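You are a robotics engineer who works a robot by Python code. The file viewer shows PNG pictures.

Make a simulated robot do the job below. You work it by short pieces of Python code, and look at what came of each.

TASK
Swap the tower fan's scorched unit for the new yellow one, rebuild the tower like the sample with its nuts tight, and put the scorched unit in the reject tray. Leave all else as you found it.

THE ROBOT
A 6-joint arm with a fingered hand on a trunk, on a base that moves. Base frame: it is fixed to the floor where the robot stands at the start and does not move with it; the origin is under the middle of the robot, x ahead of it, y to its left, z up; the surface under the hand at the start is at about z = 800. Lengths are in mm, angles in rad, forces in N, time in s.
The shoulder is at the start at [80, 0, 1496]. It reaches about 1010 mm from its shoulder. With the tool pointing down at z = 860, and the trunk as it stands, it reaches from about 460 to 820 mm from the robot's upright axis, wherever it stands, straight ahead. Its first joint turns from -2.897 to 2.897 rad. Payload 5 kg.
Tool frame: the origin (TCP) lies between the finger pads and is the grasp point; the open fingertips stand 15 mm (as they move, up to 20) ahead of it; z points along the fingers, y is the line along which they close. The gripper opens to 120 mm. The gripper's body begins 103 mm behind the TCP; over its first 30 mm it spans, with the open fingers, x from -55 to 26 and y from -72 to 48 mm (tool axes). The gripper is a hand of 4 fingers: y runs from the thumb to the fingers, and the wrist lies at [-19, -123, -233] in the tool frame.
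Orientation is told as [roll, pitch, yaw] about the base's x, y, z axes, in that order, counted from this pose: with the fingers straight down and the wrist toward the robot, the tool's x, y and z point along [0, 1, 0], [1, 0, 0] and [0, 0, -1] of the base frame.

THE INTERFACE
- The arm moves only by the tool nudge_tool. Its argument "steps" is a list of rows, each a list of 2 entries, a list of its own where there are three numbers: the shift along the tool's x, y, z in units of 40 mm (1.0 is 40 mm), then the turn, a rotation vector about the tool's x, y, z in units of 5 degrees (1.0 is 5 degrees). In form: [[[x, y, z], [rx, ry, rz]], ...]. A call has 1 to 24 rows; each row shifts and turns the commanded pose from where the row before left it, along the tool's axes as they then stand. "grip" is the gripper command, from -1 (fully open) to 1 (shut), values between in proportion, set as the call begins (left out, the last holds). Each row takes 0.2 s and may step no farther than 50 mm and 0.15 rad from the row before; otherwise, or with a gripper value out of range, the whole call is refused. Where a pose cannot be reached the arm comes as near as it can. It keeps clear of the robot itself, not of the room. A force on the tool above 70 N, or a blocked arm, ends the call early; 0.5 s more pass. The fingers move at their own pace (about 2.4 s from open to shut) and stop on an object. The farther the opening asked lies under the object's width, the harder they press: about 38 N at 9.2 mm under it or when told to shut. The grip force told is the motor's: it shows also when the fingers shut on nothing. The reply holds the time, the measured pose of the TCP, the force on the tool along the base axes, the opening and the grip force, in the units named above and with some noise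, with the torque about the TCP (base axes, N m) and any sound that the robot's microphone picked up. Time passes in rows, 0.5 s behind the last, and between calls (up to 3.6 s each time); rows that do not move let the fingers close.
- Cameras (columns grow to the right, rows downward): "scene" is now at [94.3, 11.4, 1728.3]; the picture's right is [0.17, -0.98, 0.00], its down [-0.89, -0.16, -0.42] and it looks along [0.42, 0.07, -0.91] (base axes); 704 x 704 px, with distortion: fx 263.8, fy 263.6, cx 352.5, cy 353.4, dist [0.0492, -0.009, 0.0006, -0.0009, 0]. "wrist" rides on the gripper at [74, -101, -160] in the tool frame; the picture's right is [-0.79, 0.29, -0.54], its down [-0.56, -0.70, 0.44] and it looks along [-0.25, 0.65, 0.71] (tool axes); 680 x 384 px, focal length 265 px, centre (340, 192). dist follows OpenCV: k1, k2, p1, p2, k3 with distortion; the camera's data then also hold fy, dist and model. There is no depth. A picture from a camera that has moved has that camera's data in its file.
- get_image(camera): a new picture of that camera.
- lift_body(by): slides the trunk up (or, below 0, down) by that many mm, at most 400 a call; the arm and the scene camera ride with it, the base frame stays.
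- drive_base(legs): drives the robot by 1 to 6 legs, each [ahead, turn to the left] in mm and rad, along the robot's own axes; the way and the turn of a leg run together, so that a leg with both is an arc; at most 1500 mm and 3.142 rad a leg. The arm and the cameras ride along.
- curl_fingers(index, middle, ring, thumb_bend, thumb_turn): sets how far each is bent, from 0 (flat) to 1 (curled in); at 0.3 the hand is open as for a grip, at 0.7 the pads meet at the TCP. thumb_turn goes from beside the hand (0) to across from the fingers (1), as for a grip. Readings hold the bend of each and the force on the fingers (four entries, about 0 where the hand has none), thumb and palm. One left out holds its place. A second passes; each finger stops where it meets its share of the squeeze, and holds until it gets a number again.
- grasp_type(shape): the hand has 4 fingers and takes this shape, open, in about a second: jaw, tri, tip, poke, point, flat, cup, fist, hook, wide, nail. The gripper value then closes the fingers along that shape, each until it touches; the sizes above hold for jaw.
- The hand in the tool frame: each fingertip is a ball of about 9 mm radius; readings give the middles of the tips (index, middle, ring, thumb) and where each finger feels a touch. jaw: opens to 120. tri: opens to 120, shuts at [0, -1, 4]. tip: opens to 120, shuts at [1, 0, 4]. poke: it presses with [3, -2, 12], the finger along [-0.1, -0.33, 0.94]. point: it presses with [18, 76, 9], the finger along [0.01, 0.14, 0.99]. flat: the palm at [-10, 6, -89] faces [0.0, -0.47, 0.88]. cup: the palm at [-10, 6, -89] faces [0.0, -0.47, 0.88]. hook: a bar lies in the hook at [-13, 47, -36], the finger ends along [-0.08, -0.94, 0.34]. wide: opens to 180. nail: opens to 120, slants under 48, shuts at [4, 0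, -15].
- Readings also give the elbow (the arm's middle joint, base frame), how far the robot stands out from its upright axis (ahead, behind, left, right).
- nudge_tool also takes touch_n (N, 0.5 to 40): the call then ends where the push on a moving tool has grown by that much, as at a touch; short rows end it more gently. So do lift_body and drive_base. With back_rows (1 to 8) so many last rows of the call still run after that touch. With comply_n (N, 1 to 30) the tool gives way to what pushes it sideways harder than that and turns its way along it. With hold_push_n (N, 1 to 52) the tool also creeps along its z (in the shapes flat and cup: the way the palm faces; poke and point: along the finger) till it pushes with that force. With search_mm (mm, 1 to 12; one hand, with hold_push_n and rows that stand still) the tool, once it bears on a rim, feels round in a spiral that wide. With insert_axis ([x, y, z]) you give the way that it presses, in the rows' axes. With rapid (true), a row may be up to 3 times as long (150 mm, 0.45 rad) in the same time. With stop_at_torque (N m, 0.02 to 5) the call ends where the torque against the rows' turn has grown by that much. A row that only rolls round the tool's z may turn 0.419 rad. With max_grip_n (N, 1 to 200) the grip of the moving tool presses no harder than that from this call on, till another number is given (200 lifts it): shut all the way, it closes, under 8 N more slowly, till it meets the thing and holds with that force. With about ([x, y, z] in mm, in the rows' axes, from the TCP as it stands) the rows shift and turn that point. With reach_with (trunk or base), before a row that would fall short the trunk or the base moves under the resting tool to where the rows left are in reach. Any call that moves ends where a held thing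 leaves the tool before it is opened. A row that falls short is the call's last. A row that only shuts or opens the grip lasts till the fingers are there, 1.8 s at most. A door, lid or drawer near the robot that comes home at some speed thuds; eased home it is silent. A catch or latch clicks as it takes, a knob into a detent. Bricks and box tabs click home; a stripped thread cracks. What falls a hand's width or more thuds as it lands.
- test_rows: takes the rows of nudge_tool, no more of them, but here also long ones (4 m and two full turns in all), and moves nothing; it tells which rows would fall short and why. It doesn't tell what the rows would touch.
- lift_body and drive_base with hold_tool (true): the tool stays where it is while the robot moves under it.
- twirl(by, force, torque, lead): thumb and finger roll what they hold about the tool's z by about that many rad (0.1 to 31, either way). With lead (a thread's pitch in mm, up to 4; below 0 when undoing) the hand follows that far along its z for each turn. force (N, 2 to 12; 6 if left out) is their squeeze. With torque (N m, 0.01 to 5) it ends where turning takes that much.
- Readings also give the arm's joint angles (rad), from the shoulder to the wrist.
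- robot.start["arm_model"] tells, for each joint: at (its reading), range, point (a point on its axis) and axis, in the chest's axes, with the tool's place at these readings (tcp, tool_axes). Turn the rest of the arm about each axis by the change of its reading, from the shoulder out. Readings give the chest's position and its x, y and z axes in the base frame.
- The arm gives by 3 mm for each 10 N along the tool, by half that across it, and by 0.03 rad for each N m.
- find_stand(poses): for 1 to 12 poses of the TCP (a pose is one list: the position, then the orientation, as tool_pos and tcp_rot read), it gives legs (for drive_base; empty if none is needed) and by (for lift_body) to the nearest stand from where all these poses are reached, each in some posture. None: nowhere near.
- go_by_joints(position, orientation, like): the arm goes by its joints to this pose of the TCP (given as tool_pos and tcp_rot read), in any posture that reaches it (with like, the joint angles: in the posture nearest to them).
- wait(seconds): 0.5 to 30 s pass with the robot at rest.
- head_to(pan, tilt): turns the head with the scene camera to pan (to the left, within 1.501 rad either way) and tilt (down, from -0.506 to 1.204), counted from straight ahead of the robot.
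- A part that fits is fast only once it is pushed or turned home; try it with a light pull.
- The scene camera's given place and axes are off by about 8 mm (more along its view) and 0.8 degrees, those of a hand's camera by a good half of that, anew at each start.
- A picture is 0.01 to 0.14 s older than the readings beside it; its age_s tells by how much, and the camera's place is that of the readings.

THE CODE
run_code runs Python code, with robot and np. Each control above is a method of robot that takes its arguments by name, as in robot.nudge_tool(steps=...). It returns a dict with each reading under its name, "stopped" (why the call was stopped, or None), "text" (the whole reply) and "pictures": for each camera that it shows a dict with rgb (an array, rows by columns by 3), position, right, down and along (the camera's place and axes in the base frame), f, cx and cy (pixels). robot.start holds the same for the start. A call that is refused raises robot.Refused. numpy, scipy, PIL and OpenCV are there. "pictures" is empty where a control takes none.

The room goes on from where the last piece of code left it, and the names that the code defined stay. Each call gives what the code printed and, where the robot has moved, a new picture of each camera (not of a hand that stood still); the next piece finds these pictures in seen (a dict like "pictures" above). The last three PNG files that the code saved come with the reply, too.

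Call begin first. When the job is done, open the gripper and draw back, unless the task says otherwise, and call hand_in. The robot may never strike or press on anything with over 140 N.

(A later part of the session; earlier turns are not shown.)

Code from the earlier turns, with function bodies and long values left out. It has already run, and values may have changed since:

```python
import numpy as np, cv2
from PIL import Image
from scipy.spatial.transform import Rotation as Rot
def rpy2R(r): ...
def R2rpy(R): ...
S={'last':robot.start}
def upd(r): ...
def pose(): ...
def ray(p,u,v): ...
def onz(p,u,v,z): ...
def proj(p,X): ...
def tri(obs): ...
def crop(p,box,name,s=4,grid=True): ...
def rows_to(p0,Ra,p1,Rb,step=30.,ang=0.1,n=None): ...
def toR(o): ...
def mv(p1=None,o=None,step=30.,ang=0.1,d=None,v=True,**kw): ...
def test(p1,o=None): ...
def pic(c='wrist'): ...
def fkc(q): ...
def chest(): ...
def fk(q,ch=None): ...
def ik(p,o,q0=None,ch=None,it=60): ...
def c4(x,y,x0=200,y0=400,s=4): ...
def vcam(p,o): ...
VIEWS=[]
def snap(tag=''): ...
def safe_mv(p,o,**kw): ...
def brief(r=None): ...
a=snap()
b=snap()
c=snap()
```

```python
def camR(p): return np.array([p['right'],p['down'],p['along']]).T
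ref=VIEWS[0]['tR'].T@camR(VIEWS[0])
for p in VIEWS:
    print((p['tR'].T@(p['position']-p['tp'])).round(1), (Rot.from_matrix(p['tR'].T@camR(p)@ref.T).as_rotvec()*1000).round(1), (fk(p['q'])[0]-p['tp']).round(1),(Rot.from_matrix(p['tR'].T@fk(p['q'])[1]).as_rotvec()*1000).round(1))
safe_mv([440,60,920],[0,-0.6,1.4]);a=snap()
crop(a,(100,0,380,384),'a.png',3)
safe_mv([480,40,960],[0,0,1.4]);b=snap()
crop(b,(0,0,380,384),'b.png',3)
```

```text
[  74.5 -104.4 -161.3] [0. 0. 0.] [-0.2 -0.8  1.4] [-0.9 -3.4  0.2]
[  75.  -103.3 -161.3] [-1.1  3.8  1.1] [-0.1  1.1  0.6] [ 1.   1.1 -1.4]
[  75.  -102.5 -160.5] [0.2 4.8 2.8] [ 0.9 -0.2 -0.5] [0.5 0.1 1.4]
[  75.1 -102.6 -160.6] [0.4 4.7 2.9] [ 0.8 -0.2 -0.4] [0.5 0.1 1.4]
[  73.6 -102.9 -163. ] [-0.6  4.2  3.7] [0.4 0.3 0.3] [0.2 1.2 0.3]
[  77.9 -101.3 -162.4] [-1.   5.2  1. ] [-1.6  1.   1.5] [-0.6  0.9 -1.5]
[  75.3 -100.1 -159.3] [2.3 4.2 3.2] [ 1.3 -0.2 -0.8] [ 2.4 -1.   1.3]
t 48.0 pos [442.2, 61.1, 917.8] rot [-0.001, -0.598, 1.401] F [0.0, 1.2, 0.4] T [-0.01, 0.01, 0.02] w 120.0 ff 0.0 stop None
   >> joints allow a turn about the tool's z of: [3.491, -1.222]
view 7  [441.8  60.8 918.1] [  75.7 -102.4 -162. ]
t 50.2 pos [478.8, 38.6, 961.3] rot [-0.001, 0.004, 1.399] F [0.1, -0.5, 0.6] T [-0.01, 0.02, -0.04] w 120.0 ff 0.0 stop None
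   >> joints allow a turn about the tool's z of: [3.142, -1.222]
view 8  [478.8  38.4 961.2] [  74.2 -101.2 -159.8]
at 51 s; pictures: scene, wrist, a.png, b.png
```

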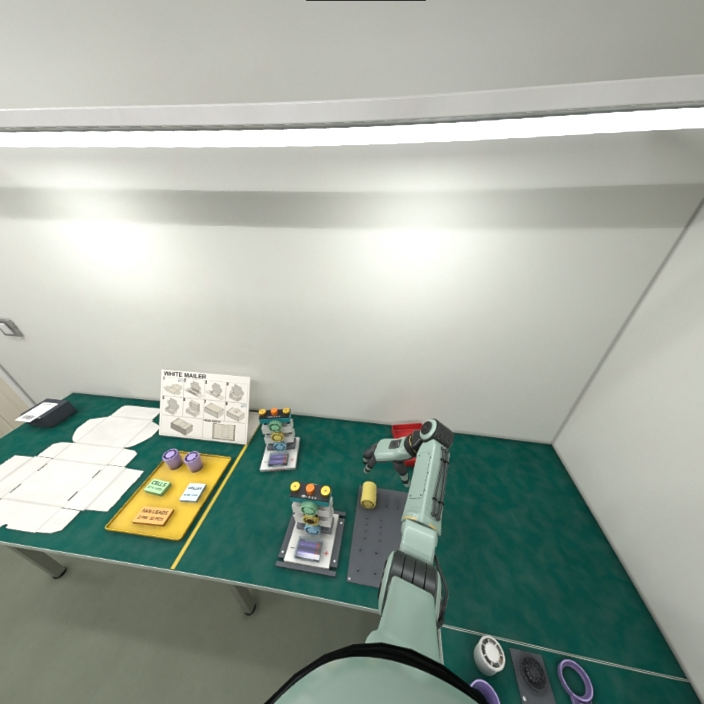

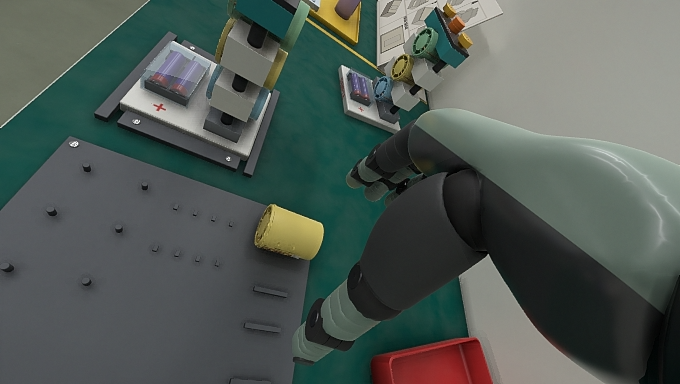

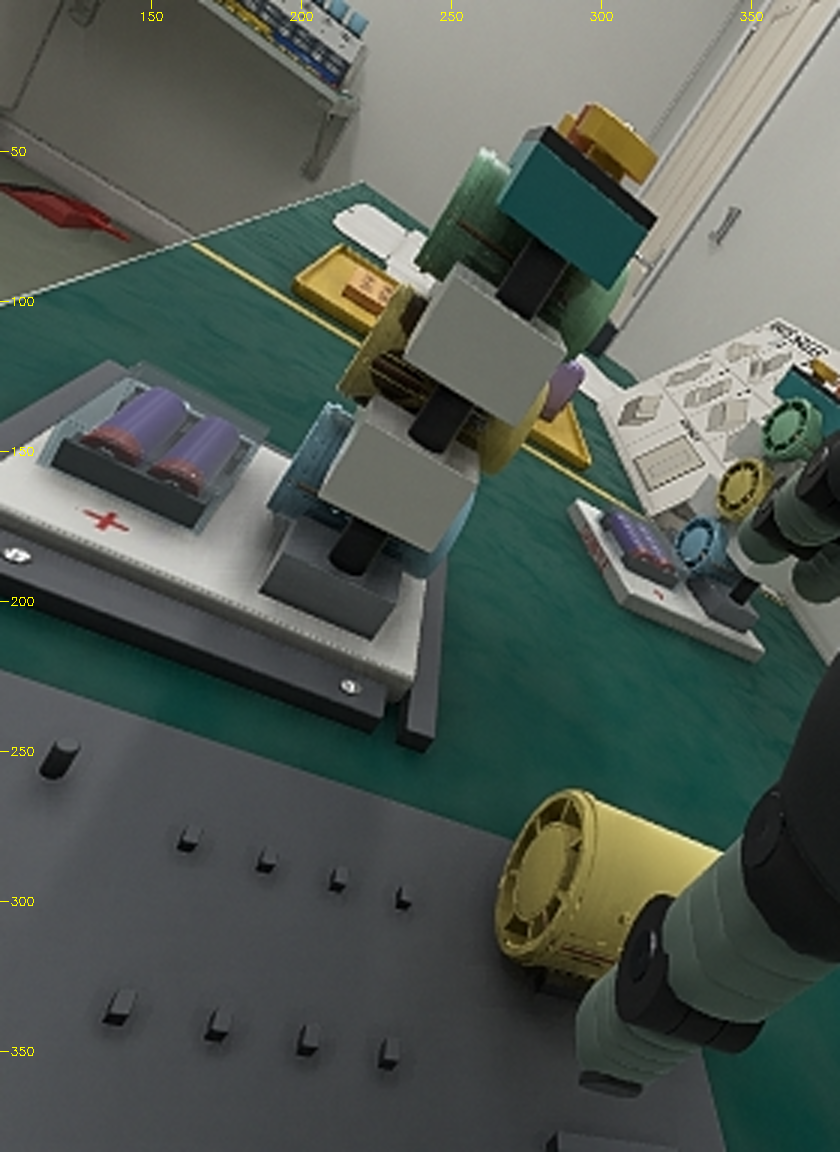

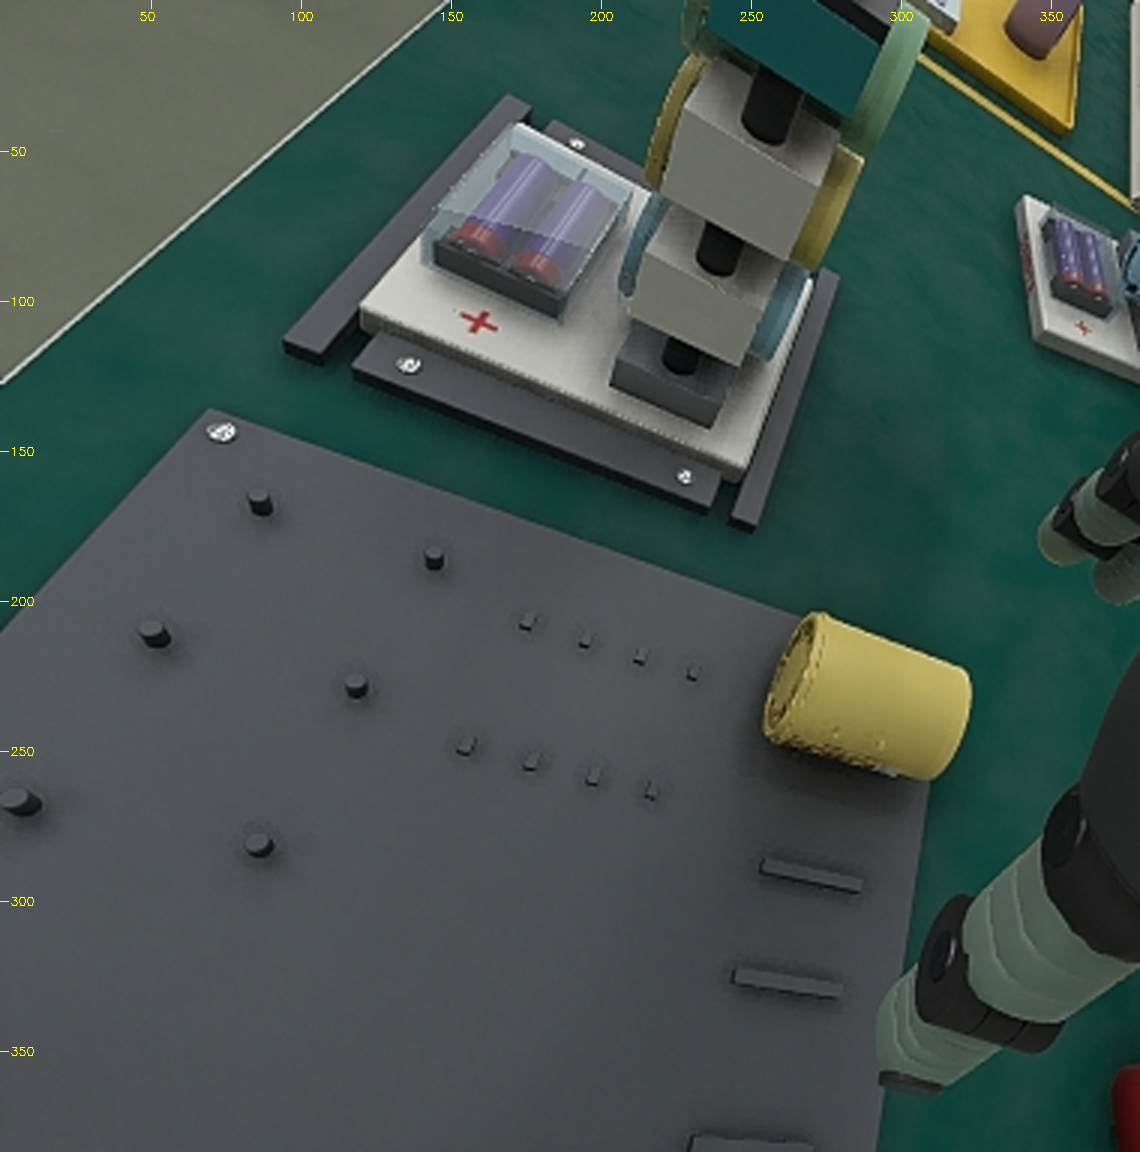

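```python
safe_mv([540,60,890],[0,-0.3,1.45]);a=snap()
crop(a,(100,100,380,384),'a.png',4)
safe_mv([600,150,1000],[0,-0.3,1.45]);snap()
safe_mv([620,280,960],[0,-0.45,1.1]);b=snap()
crop(b,(60,0,380,330),'b.png',3)
```

```text
unreachable [540, 60, 890] [0, -0.3, 1.45] 14.623766158110323 [ 0.2   0.95  0.    0.08  0.98 -1.32 -2.06]
view 9  [478.6  38.3 961.2] [  74.3 -100.8 -159.8]
unreachable [600, 150, 1000] [0, -0.3, 1.45] 1.7180160909960562 [ 0.06  1.03  0.    0.26  0.97 -1.35 -1.76]
view 10  [478.6  38.3 961.2] [  74.3 -100.8 -159.8]
t 54.1 pos [620.1, 280.4, 956.9] rot [0.001, -0.448, 1.098] F [-0.2, 0.1, -0.6] T [-0.04, 0.0, 0.0] w 120.0 ff 0.0 stop None
   >> joints allow a turn about the tool's z of: [2.443, 0.0]
view 11  [620.4 280.  956.9] [  75.1 -102.4 -160.6]
at 55 s; pictures: scene, wrist, a.png, b.png
```

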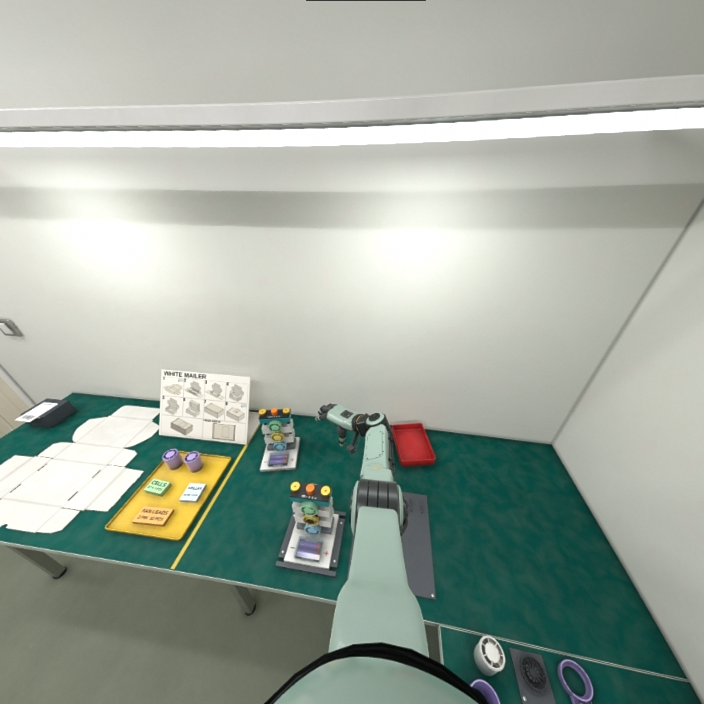

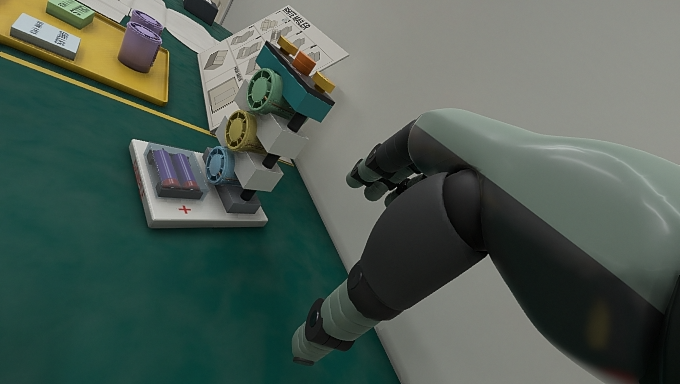

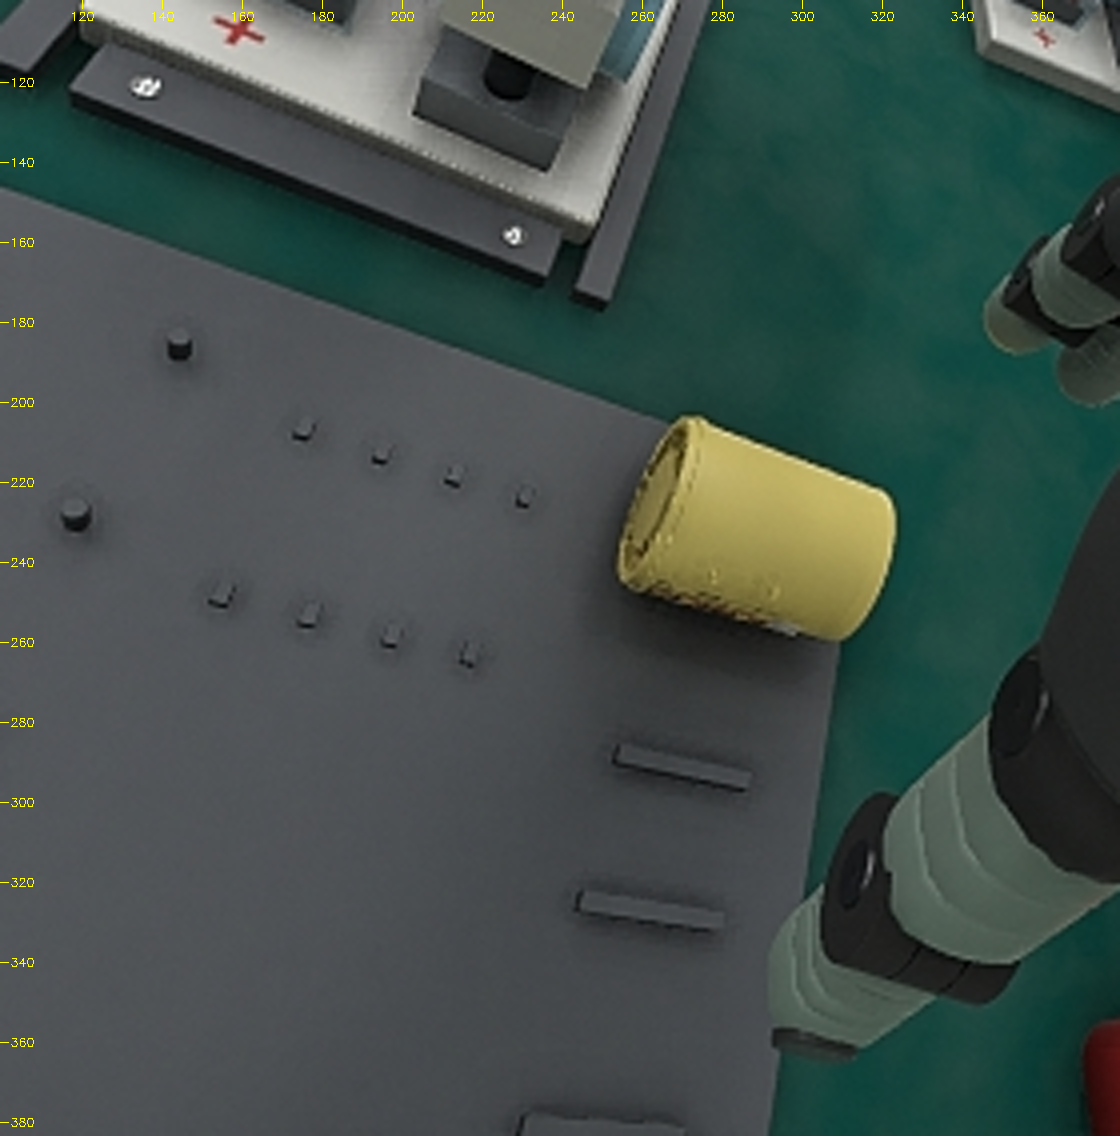

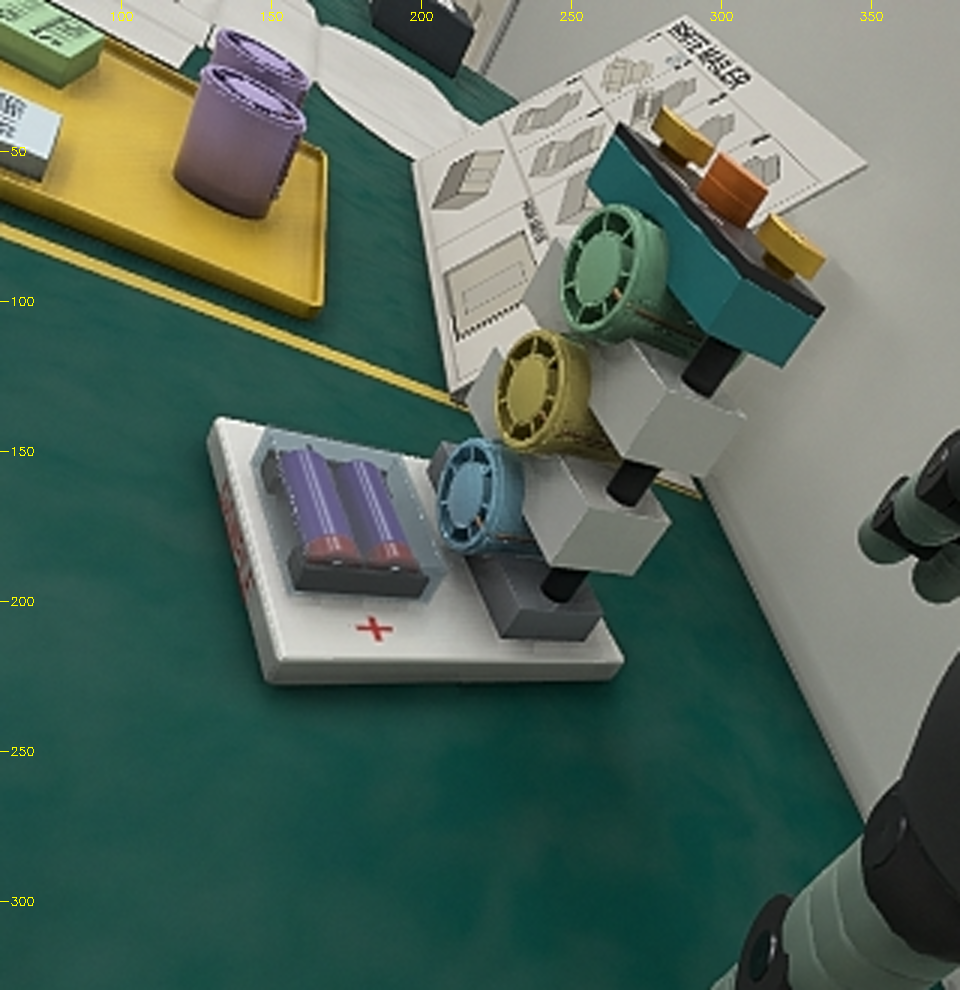

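```python
def safe_mv(p,o,**kw):
    q,e=ik(p,o)
    if e>1: raise RuntimeError(f'unreachable {p} {o} {e} {q.round(2)}')
    return mv(p,o,**kw)
del VIEWS[10];del VIEWS[9];del VIEWS[2]
safe_mv([540,150,1100],[0,-0.2,1.1]);a=snap()
safe_mv([450,230,1110],[0,0.1,1.4]);b=snap()
safe_mv([420,200,1110],[0,0.2,0.6]);c=snap()
safe_mv([400,190,1090],[0,0,0.1]);d=snap()
Image.fromarray(np.vstack([np.hstack([a['rgb'],b['rgb']]),np.hstack([c['rgb'],d['rgb']])])).save('a.png')
```

```text
t 56.5 pos [539.1, 150.2, 1100.0] rot [-0.003, -0.199, 1.103] F [-0.8, -0.3, 0.0] T [0.0, 0.01, -0.02] w 120.0 ff 0.0 stop None
   >> joints allow a turn about the tool's z of: [2.443, -1.222]
view 9  [ 539.5  149.8 1100.1] [  74.3 -102.4 -161. ]
t 58.5 pos [450.7, 230.0, 1113.8] rot [0.001, 0.098, 1.397] F [-0.6, 0.3, 0.6] T [0.0, 0.01, -0.03] w 120.0 ff 0.0 stop None
   >> joints allow a turn about the tool's z of: [2.094, -0.175]
view 10  [ 450.6  230.1 1113.3] [  76.8 -100.5 -160.5]
t 61.2 pos [417.7, 200.3, 1107.3] rot [0.004, 0.198, 0.605] F [-0.5, -0.8, 0.3] T [0.05, -0.05, -0.02] w 120.0 ff 0.1 stop None
   >> joints allow a turn about the tool's z of: [0.873, -0.524]
view 11  [ 420.3  201.  1108.8] [  74.9 -103.8 -159.7]
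t 63.2 pos [400.3, 187.7, 1091.2] rot [-0.001, 0.002, 0.094] F [0.2, 0.0, -0.4] T [0.0, 0.0, -0.01] w 120.0 ff 0.0 stop None
   >> joints allow a turn about the tool's z of: [0.873, -1.396]
view 12  [ 400.5  188.  1091.1] [  75.2 -103.4 -160.9]
at 64 s; pictures: scene, wrist, a.png
```

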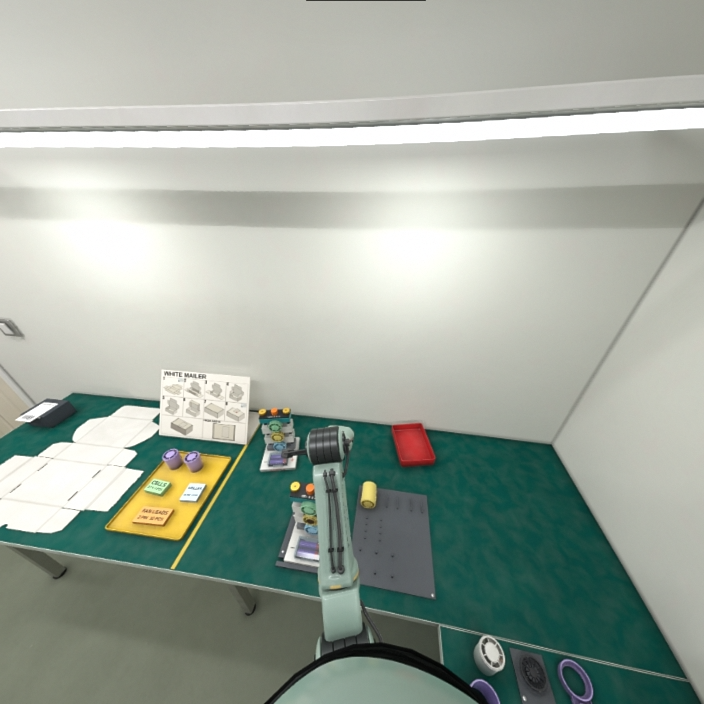

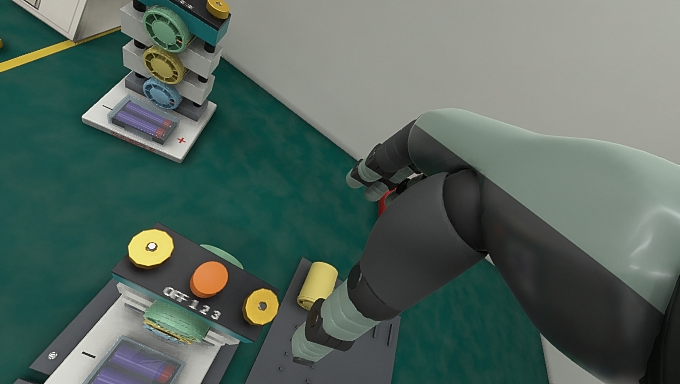

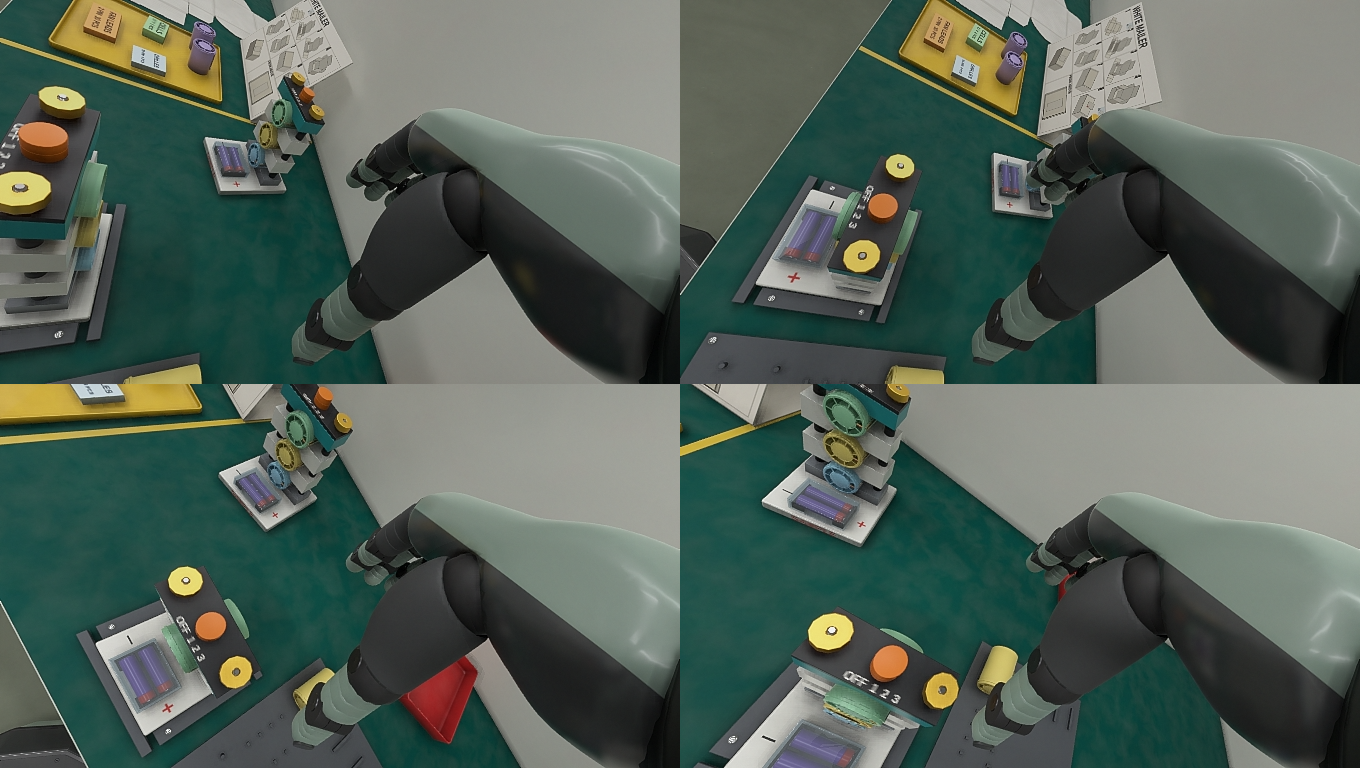

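```python
V=VIEWS
LM={'A':tri([(V[7],136,121.5),(V[2],207,347),(V[10],91,298)])[0],
'B':tri([(V[7],228,158.5),(V[2],254,286),(V[10],181,312)])[0],
'C':tri([(V[7],192,47.5),(V[2],102,264),(V[10],152,188)])[0],
'E':tri([(V[7],73.5,143.5),(V[1],199,366),(V[10],32,340)])[0],
'F':tri([(V[7],159,107),(V[2],198,323),(V[10],114,277)])[0],
'G':tri([(V[8],184.5,209),(V[12],181,140.5),(V[9],237,184)])[0],
'NR':tri([(V[12],261,306),(V[10],182,256),(V[2],300.5,197)])[0],
'NL':tri([(V[12],151,246),(V[10],220,166),(V[2],236,140.5)])[0]}
print({k:v.round(1) for k,v in LM.items()})
def refine(p,uv,kind,X):
    im=p['rgb'].astype(float);dist=np.dot(X-p['position'],p['along'])
    u,v=uv
    rad={'s':8,'p':11,'n':24}[kind]*264.6/dist*1.25+2
    for it in range(3):
        x0,x1,y0,y1=int(u-rad),int(u+rad)+2,int(v-rad),int(v+rad)+2
        if x0<0 or y0<0 or x1>680 or y1>384: return None
        w=im[y0:y1,x0:x1];yy,xx=np.mgrid[y0:y1,x0:x1];inn=(xx-u)**2+(yy-v)**2<rad**2
        if kind=='s':
            g=w.mean(2);bg=np.median(g);m=(g>bg+45)&inn
            n,lab,st,cen=cv2.connectedComponentsWithStats(cv2.morphologyEx(m.astype(np.uint8),cv2.MORPH_CLOSE,np.ones((3,3))))
            if n<2: return None
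            k=1+np.argmin(np.hypot(cen[1:,0]+x0-u,cen[1:,1]+y0-v));m=lab==k
            hull=cv2.convexHull(np.argwhere(m)[:,::-1].astype(np.int32));mm=np.zeros(m.shape,np.uint8);cv2.fillConvexPoly(mm,hull,1);wt=mm.astype(float)
        elif kind=='p':
            wt=np.clip(w[...,0]-(w[...,1]+w[...,2])/2-15,0,None)*inn
        else:
            r2=rad*0.2+1;yel=(w[...,0]+w[...,1])/2-w[...,2];wt=np.clip(60-yel,0,30)*((xx-u)**2+(yy-v)**2<r2**2)
        if wt.sum()<3: return None
        u=(wt*xx).sum()/wt.sum();v=(wt*yy).sum()/wt.sum()
    return np.array([u,v])
KIND=dict(A='s',B='s',C='s',E='s',F='p',G='p',NR='n',NL='n')
OBS=[];tiles=[]
for i,p in enumerate(V):
    row=[]
    for k,X in LM.items():
        uv=proj(p,X)[0];t=np.zeros((96,96,3),np.uint8)
        if np.dot(X-p['position'],p['along'])>0 and 3<uv[0]<345 and 3<uv[1]<381:
            r=refine(p,uv,KIND[k],X)
            if r is not None:
                M=np.array([[4,0,47.5-4*r[0]],[0,4,47.5-4*r[1]]]);t=cv2.warpAffine(p['rgb'],M,(96,96),flags=cv2.INTER_CUBIC)
                cv2.circle(t,(48,48),1,(0,255,255),-1);cv2.putText(t,f'{i}{k}',(0,12),0,.45,(255,0,255),1)
                OBS.append((i,k,r))
        row.append(t)
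    tiles.append(np.vstack(row))
Image.fromarray(np.hstack(tiles)).save('a.png')
```

```text
{'A': array([269.6, 162.6, 814. ]), 'B': array([373.3, 172.5, 814.3]), 'C': array([254.8, 325.6, 814.2]), 'E': array([243. , 109.5, 809.4]), 'F': array([279. , 191.9, 820.2]), 'G': array([552.1, 427.8, 823.6]), 'NR': array([ 349.6,  205.5, 1030. ]), 'NL': array([ 341.7,  296.1, 1029.8])}
at 64 s; pictures: a.png
```

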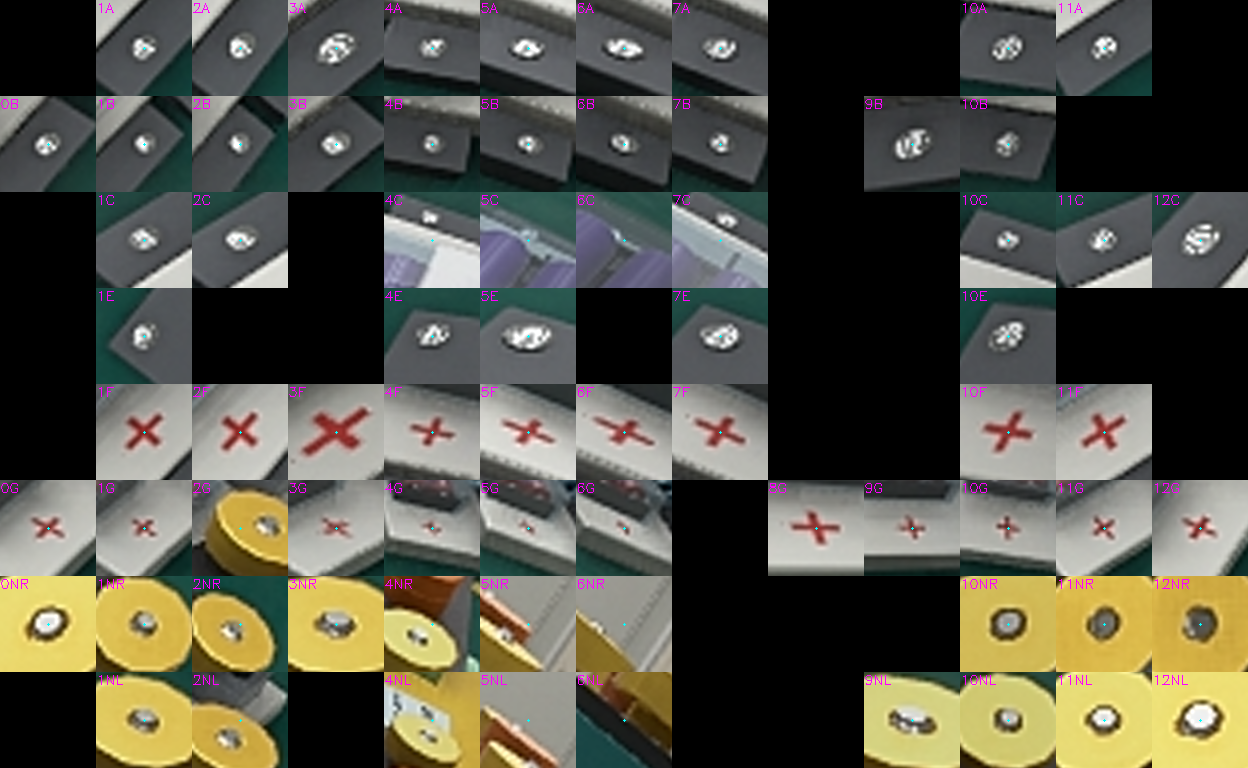

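```python
from scipy.optimize import least_squares
bad={(4,'C'),(5,'C'),(6,'C'),(7,'C'),(2,'G'),(2,'NR'),(4,'NR'),(5,'NR'),(6,'NR'),(2,'NL'),(4,'NL'),(5,'NL'),(6,'NL')}
OB=[o for o in OBS if (o[0],o[1]) not in bad]
keys=list(LM)
CR0=Rot.from_matrix([p['tR'].T@camR(p) for p in V]).mean().as_matrix();CP0=np.mean([p['tR'].T@(p['position']-p['tp']) for p in V],0)
print(CP0,CR0.T)
for p in V: p['fk']=fk(p['q'])[:2]
def basepose(p,mode):
    if mode=='cam': return p['position'],camR(p)
    if mode=='tool': return p['tp']+p['tR']@CP0,p['tR']@CR0
    if mode=='fk': return p['fk'][0]+p['fk'][1]@CP0,p['fk'][1]@CR0
def pj(o,R,X,f=264.6,k1=0):
    c=(np.atleast_2d(X)-o)@R;xy=c[:,:2]/c[:,2:];xy=xy*(1+k1*(xy**2).sum(1,keepdims=True));return xy*f+[340,192]
def ba(mode,freef=False):
    def res(x):
        dR=Rot.from_rotvec(x[3:6]).as_matrix();L=x[8:].reshape(-1,3);r=[]
        for i,k,uv in OB:
            o,R=basepose(V[i],mode);r.append(pj(o+R@x[:3],R@dR,L[keys.index(k)],264.6+x[6],x[7])[0]-uv)
        return np.r_[np.ravel(r),x[:3]/10,x[6]*(0.1 if freef else 100),x[7]*(10 if freef else 1e4)]
    s=least_squares(res,np.r_[np.zeros(8),np.ravel([LM[k] for k in keys])])
    print(mode,'rms',np.sqrt(np.mean(s.fun[:-5]**2)).round(3),s.x[:3].round(1),(s.x[3:6]*1000).round(1),s.x[6:8].round(3));print({k:v.round(1).tolist() for k,v in zip(keys,s.x[8:].reshape(-1,3))})
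    return s
for m in('cam','tool','fk'):
    ba(m);ba(m,True)
```

```text
[  75.19527821 -102.36403683 -160.95261122] [[-0.78954341  0.28801711 -0.54191084]
 [-0.55970962 -0.70009603  0.44338549]
 [-0.25168702  0.6533848   0.71396215]]
cam rms 0.551 [-0.6  1.8 -2.7] [-5.4 -4.2  4.4] [0. 0.]
{'A': [265.2, 160.8, 809.8], 'B': [370.5, 169.7, 809.6], 'C': [251.4, 324.9, 809.3], 'E': [238.1, 107.1, 805.3], 'F': [275.1, 189.5, 816.5], 'G': [549.8, 430.5, 816.5], 'NR': [347.0, 203.6, 1027.3], 'NL': [339.9, 295.9, 1025.2]}
cam rms 0.55 [-0.1  1.5 -3.6] [-6.  -5.7  4.3] [0.637 0.002]
{'A': [265.2, 160.7, 809.8], 'B': [370.5, 169.7, 809.5], 'C': [251.4, 324.9, 809.2], 'E': [238.1, 107.2, 805.2], 'F': [275.1, 189.4, 816.5], 'G': [549.7, 430.5, 816.3], 'NR': [346.9, 203.6, 1027.5], 'NL': [339.9, 295.9, 1025.3]}
tool rms 0.571 [0.2 2.6 1.8] [-5.5 -3.6  8.4] [-0. -0.]
{'A': [269.2, 161.3, 811.0], 'B': [373.5, 170.0, 810.6], 'C': [255.9, 324.3, 809.0], 'E': [241.8, 107.7, 806.4], 'F': [279.1, 189.8, 817.6], 'G': [552.0, 428.3, 818.6], 'NR': [350.9, 203.5, 1025.1], 'NL': [343.5, 294.4, 1025.2]}
tool rms 0.566 [-0.7  2.9  3.3] [-4.5 -1.1  8.5] [-1.217 -0.003]
{'A': [269.3, 161.4, 811.0], 'B': [373.6, 170.0, 810.8], 'C': [255.9, 324.3, 809.2], 'E': [241.8, 107.7, 806.5], 'F': [279.1, 189.8, 817.7], 'G': [552.2, 428.4, 818.9], 'NR': [351.0, 203.6, 1024.8], 'NL': [343.6, 294.4, 1025.0]}
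fk rms 0.39 [ 0.8  0.3 -0.4] [-8.6 -1.7  6.6] [ 0. -0.]
{'A': [268.1, 161.4, 810.3], 'B': [373.2, 170.1, 810.2], 'C': [254.9, 324.7, 809.6], 'E': [240.4, 107.8, 805.6], 'F': [278.0, 190.0, 817.1], 'G': [552.6, 429.0, 818.0], 'NR': [350.1, 204.1, 1026.1], 'NL': [342.7, 295.5, 1026.9]}
fk rms 0.386 [ 1.2  0.2 -1.4] [-9.1 -3.4  6.6] [1.199e+00 1.000e-03]
{'A': [268.1, 161.4, 810.2], 'B': [373.3, 170.1, 810.1], 'C': [254.9, 324.7, 809.5], 'E': [240.4, 107.8, 805.4], 'F': [278.1, 190.0, 817.0], 'G': [552.5, 428.7, 817.8], 'NR': [350.1, 204.0, 1026.2], 'NL': [342.6, 295.6, 1026.9]}
at 64 s; pictures: none, as the robot has not moved
```

```python
s=ba('fk');x=s.x
CPc=CP0+CR0@x[:3];CRc=CR0@Rot.from_rotvec(x[3:6]).as_matrix()
LM=dict(zip(keys,x[8:].reshape(-1,3)))
print(CPc,CRc.T)
def setcam(p,o,R):
    p['position']=o;p['right'],p['down'],p['along']=R.T
def fixcam(p):
    if 'raw' not in p: p['raw']=(p['position'].copy(),camR(p))
    setcam(p,p['fk'][0]+p['fk'][1]@CPc,p['fk'][1]@CRc)
def pnp(p,obs,sp=1.0,sr=0.002,spx=0.35):
    o0,R0_=p['fk'][0]+p['fk'][1]@CPc,p['fk'][1]@CRc
    X=np.array([o[0] for o in obs]);U=np.array([o[1] for o in obs])
    def res(x): return np.r_[((pj(o0+x[:3],Rot.from_rotvec(x[3:]).as_matrix()@R0_,X)-U)/spx).ravel(),x[:3]/sp,x[3:]/sr]
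    s=least_squares(res,np.zeros(6),loss='soft_l1',f_scale=1.5);setcam(p,o0+s.x[:3],Rot.from_rotvec(s.x[3:]).as_matrix()@R0_)
    return s.x
for i,p in enumerate(V):
    fixcam(p);ob=[(LM[k],uv) for j,k,uv in OB if j==i]
    if len(ob)>=2: pnp(p,ob)
TH=0.081;TO=np.array([346.4,249.8,0]);TR=Rot.from_euler('z',TH).as_matrix()
def T2B(X): return np.array(X,float)@TR.T+TO
def B2T(X): return (np.array(X,float)-TO)@TR
def ortho(p,axis,val,ra,rb,s=4,grid=10):
    # axis 'w': picture is u (right) by z ; 'u': -w (right) by z ; 'z': -w (right) by u (up)
    a=np.arange(ra[0],ra[1],1/s);b=np.arange(rb[1],rb[0],-1/s);A,B=np.meshgrid(a,b);C=np.full(A.shape,float(val))
    X={'w':np.stack([A,C,B],-1),'u':np.stack([C,-A,B],-1),'z':np.stack([B,-A,C],-1)}[axis]
    uv=pj(p['position'],camR(p),T2B(X.reshape(-1,3))).reshape(*A.shape,2).astype(np.float32)
    im=cv2.remap(np.ascontiguousarray(p['rgb']),uv[...,0],uv[...,1],cv2.INTER_CUBIC)
    for t in range(int(np.ceil(ra[0]/grid))*grid,int(ra[1]),grid):
        X_=int((t-ra[0])*s);cv2.line(im,(X_,0),(X_,10),(255,255,0),1);cv2.putText(im,str(t if axis=='w' else -t),(X_-10,22),0,.35,(255,255,0),1)
        for t2 in range(int(np.ceil(rb[0]/grid))*grid,int(rb[1]),grid): cv2.circle(im,(X_,int((rb[1]-t2)*s)),1,(255,0,255),-1)
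    for t in range(int(np.ceil(rb[0]/grid))*grid,int(rb[1]),grid):
        Y_=int((rb[1]-t)*s);cv2.line(im,(0,Y_),(10,Y_),(255,255,0),1);cv2.putText(im,str(t),(12,Y_+4),0,.35,(255,255,0),1)
    return im
def save(ims,name='a.png',v=False):
    if not isinstance(ims,list): ims=[ims]
    Image.fromarray((np.vstack if v else np.hstack)(ims)).save(name)
save([ortho(V[i],'w',-62,(-50,50),(800,1045)) for i in (4,5,6)],'a.png')
save([ortho(V[i],'u',-21,(-80,80),(800,1045)) for i in (2,3)],'b.png')
```

```text
fk rms 0.39 [ 0.8  0.3 -0.4] [-8.6 -1.7  6.6] [ 0. -0.]
{'A': [268.1, 161.4, 810.3], 'B': [373.2, 170.1, 810.2], 'C': [254.9, 324.7, 809.6], 'E': [240.4, 107.8, 805.6], 'F': [278.0, 190.0, 817.1], 'G': [552.6, 429.0, 818.0], 'NR': [350.1, 204.1, 1026.1], 'NL': [342.7, 295.5, 1026.9]}
[  74.51226597 -102.60837265 -161.49345043] [[-0.79362874  0.28453704 -0.53776583]
 [-0.55234448 -0.70755883  0.44076761]
 [-0.25508625  0.64683783  0.71870149]]
at 64 s; pictures: a.png, b.png
```

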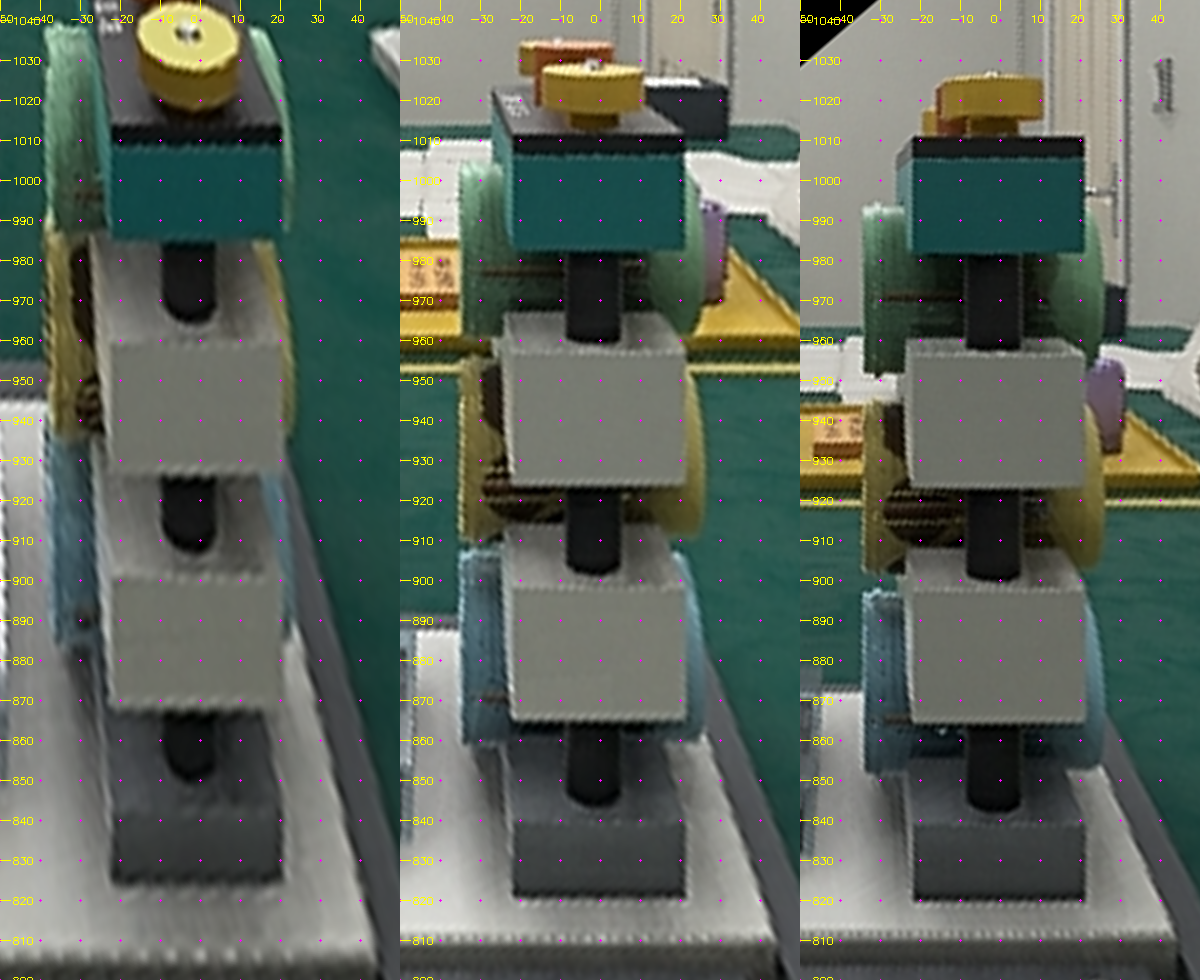

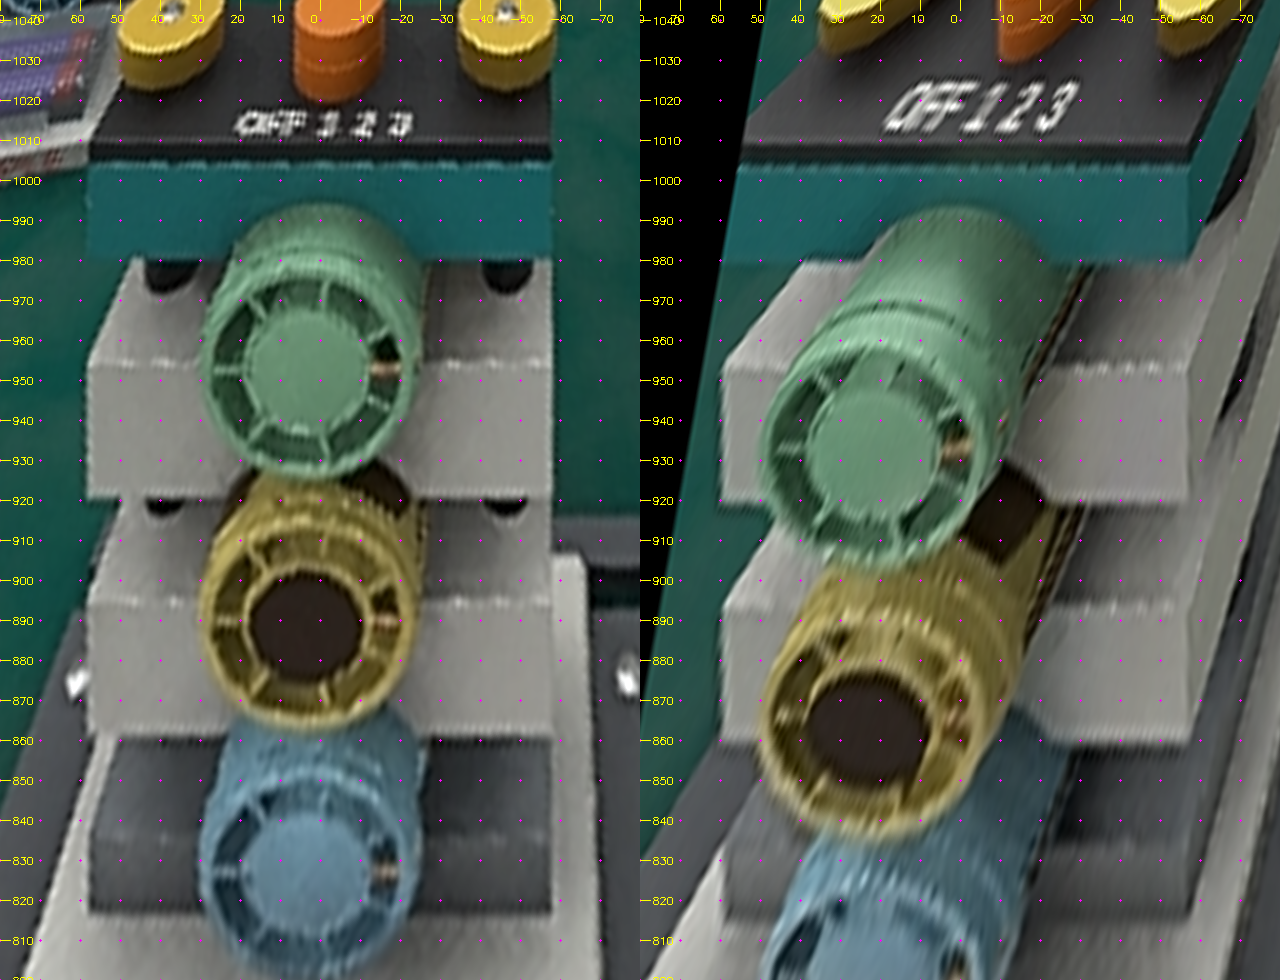

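```python
save([ortho(V[5],'w',-58,(-50,50),(800,1045)),ortho(V[6],'w',-46,(-50,50),(800,1045)),ortho(V[6],'w',-15,(-50,50),(800,1045))],'a.png')
save([ortho(V[i],'u',-35,(-50,50),(800,1045)) for i in (1,2,3)],'b.png')
save([ortho(V[i],'z',805,(110,330),(-140,230),s=2.6,grid=20) for i in (7,3)],'c.png')
```

```text
at 64 s; pictures: a.png, b.png, c.png
```

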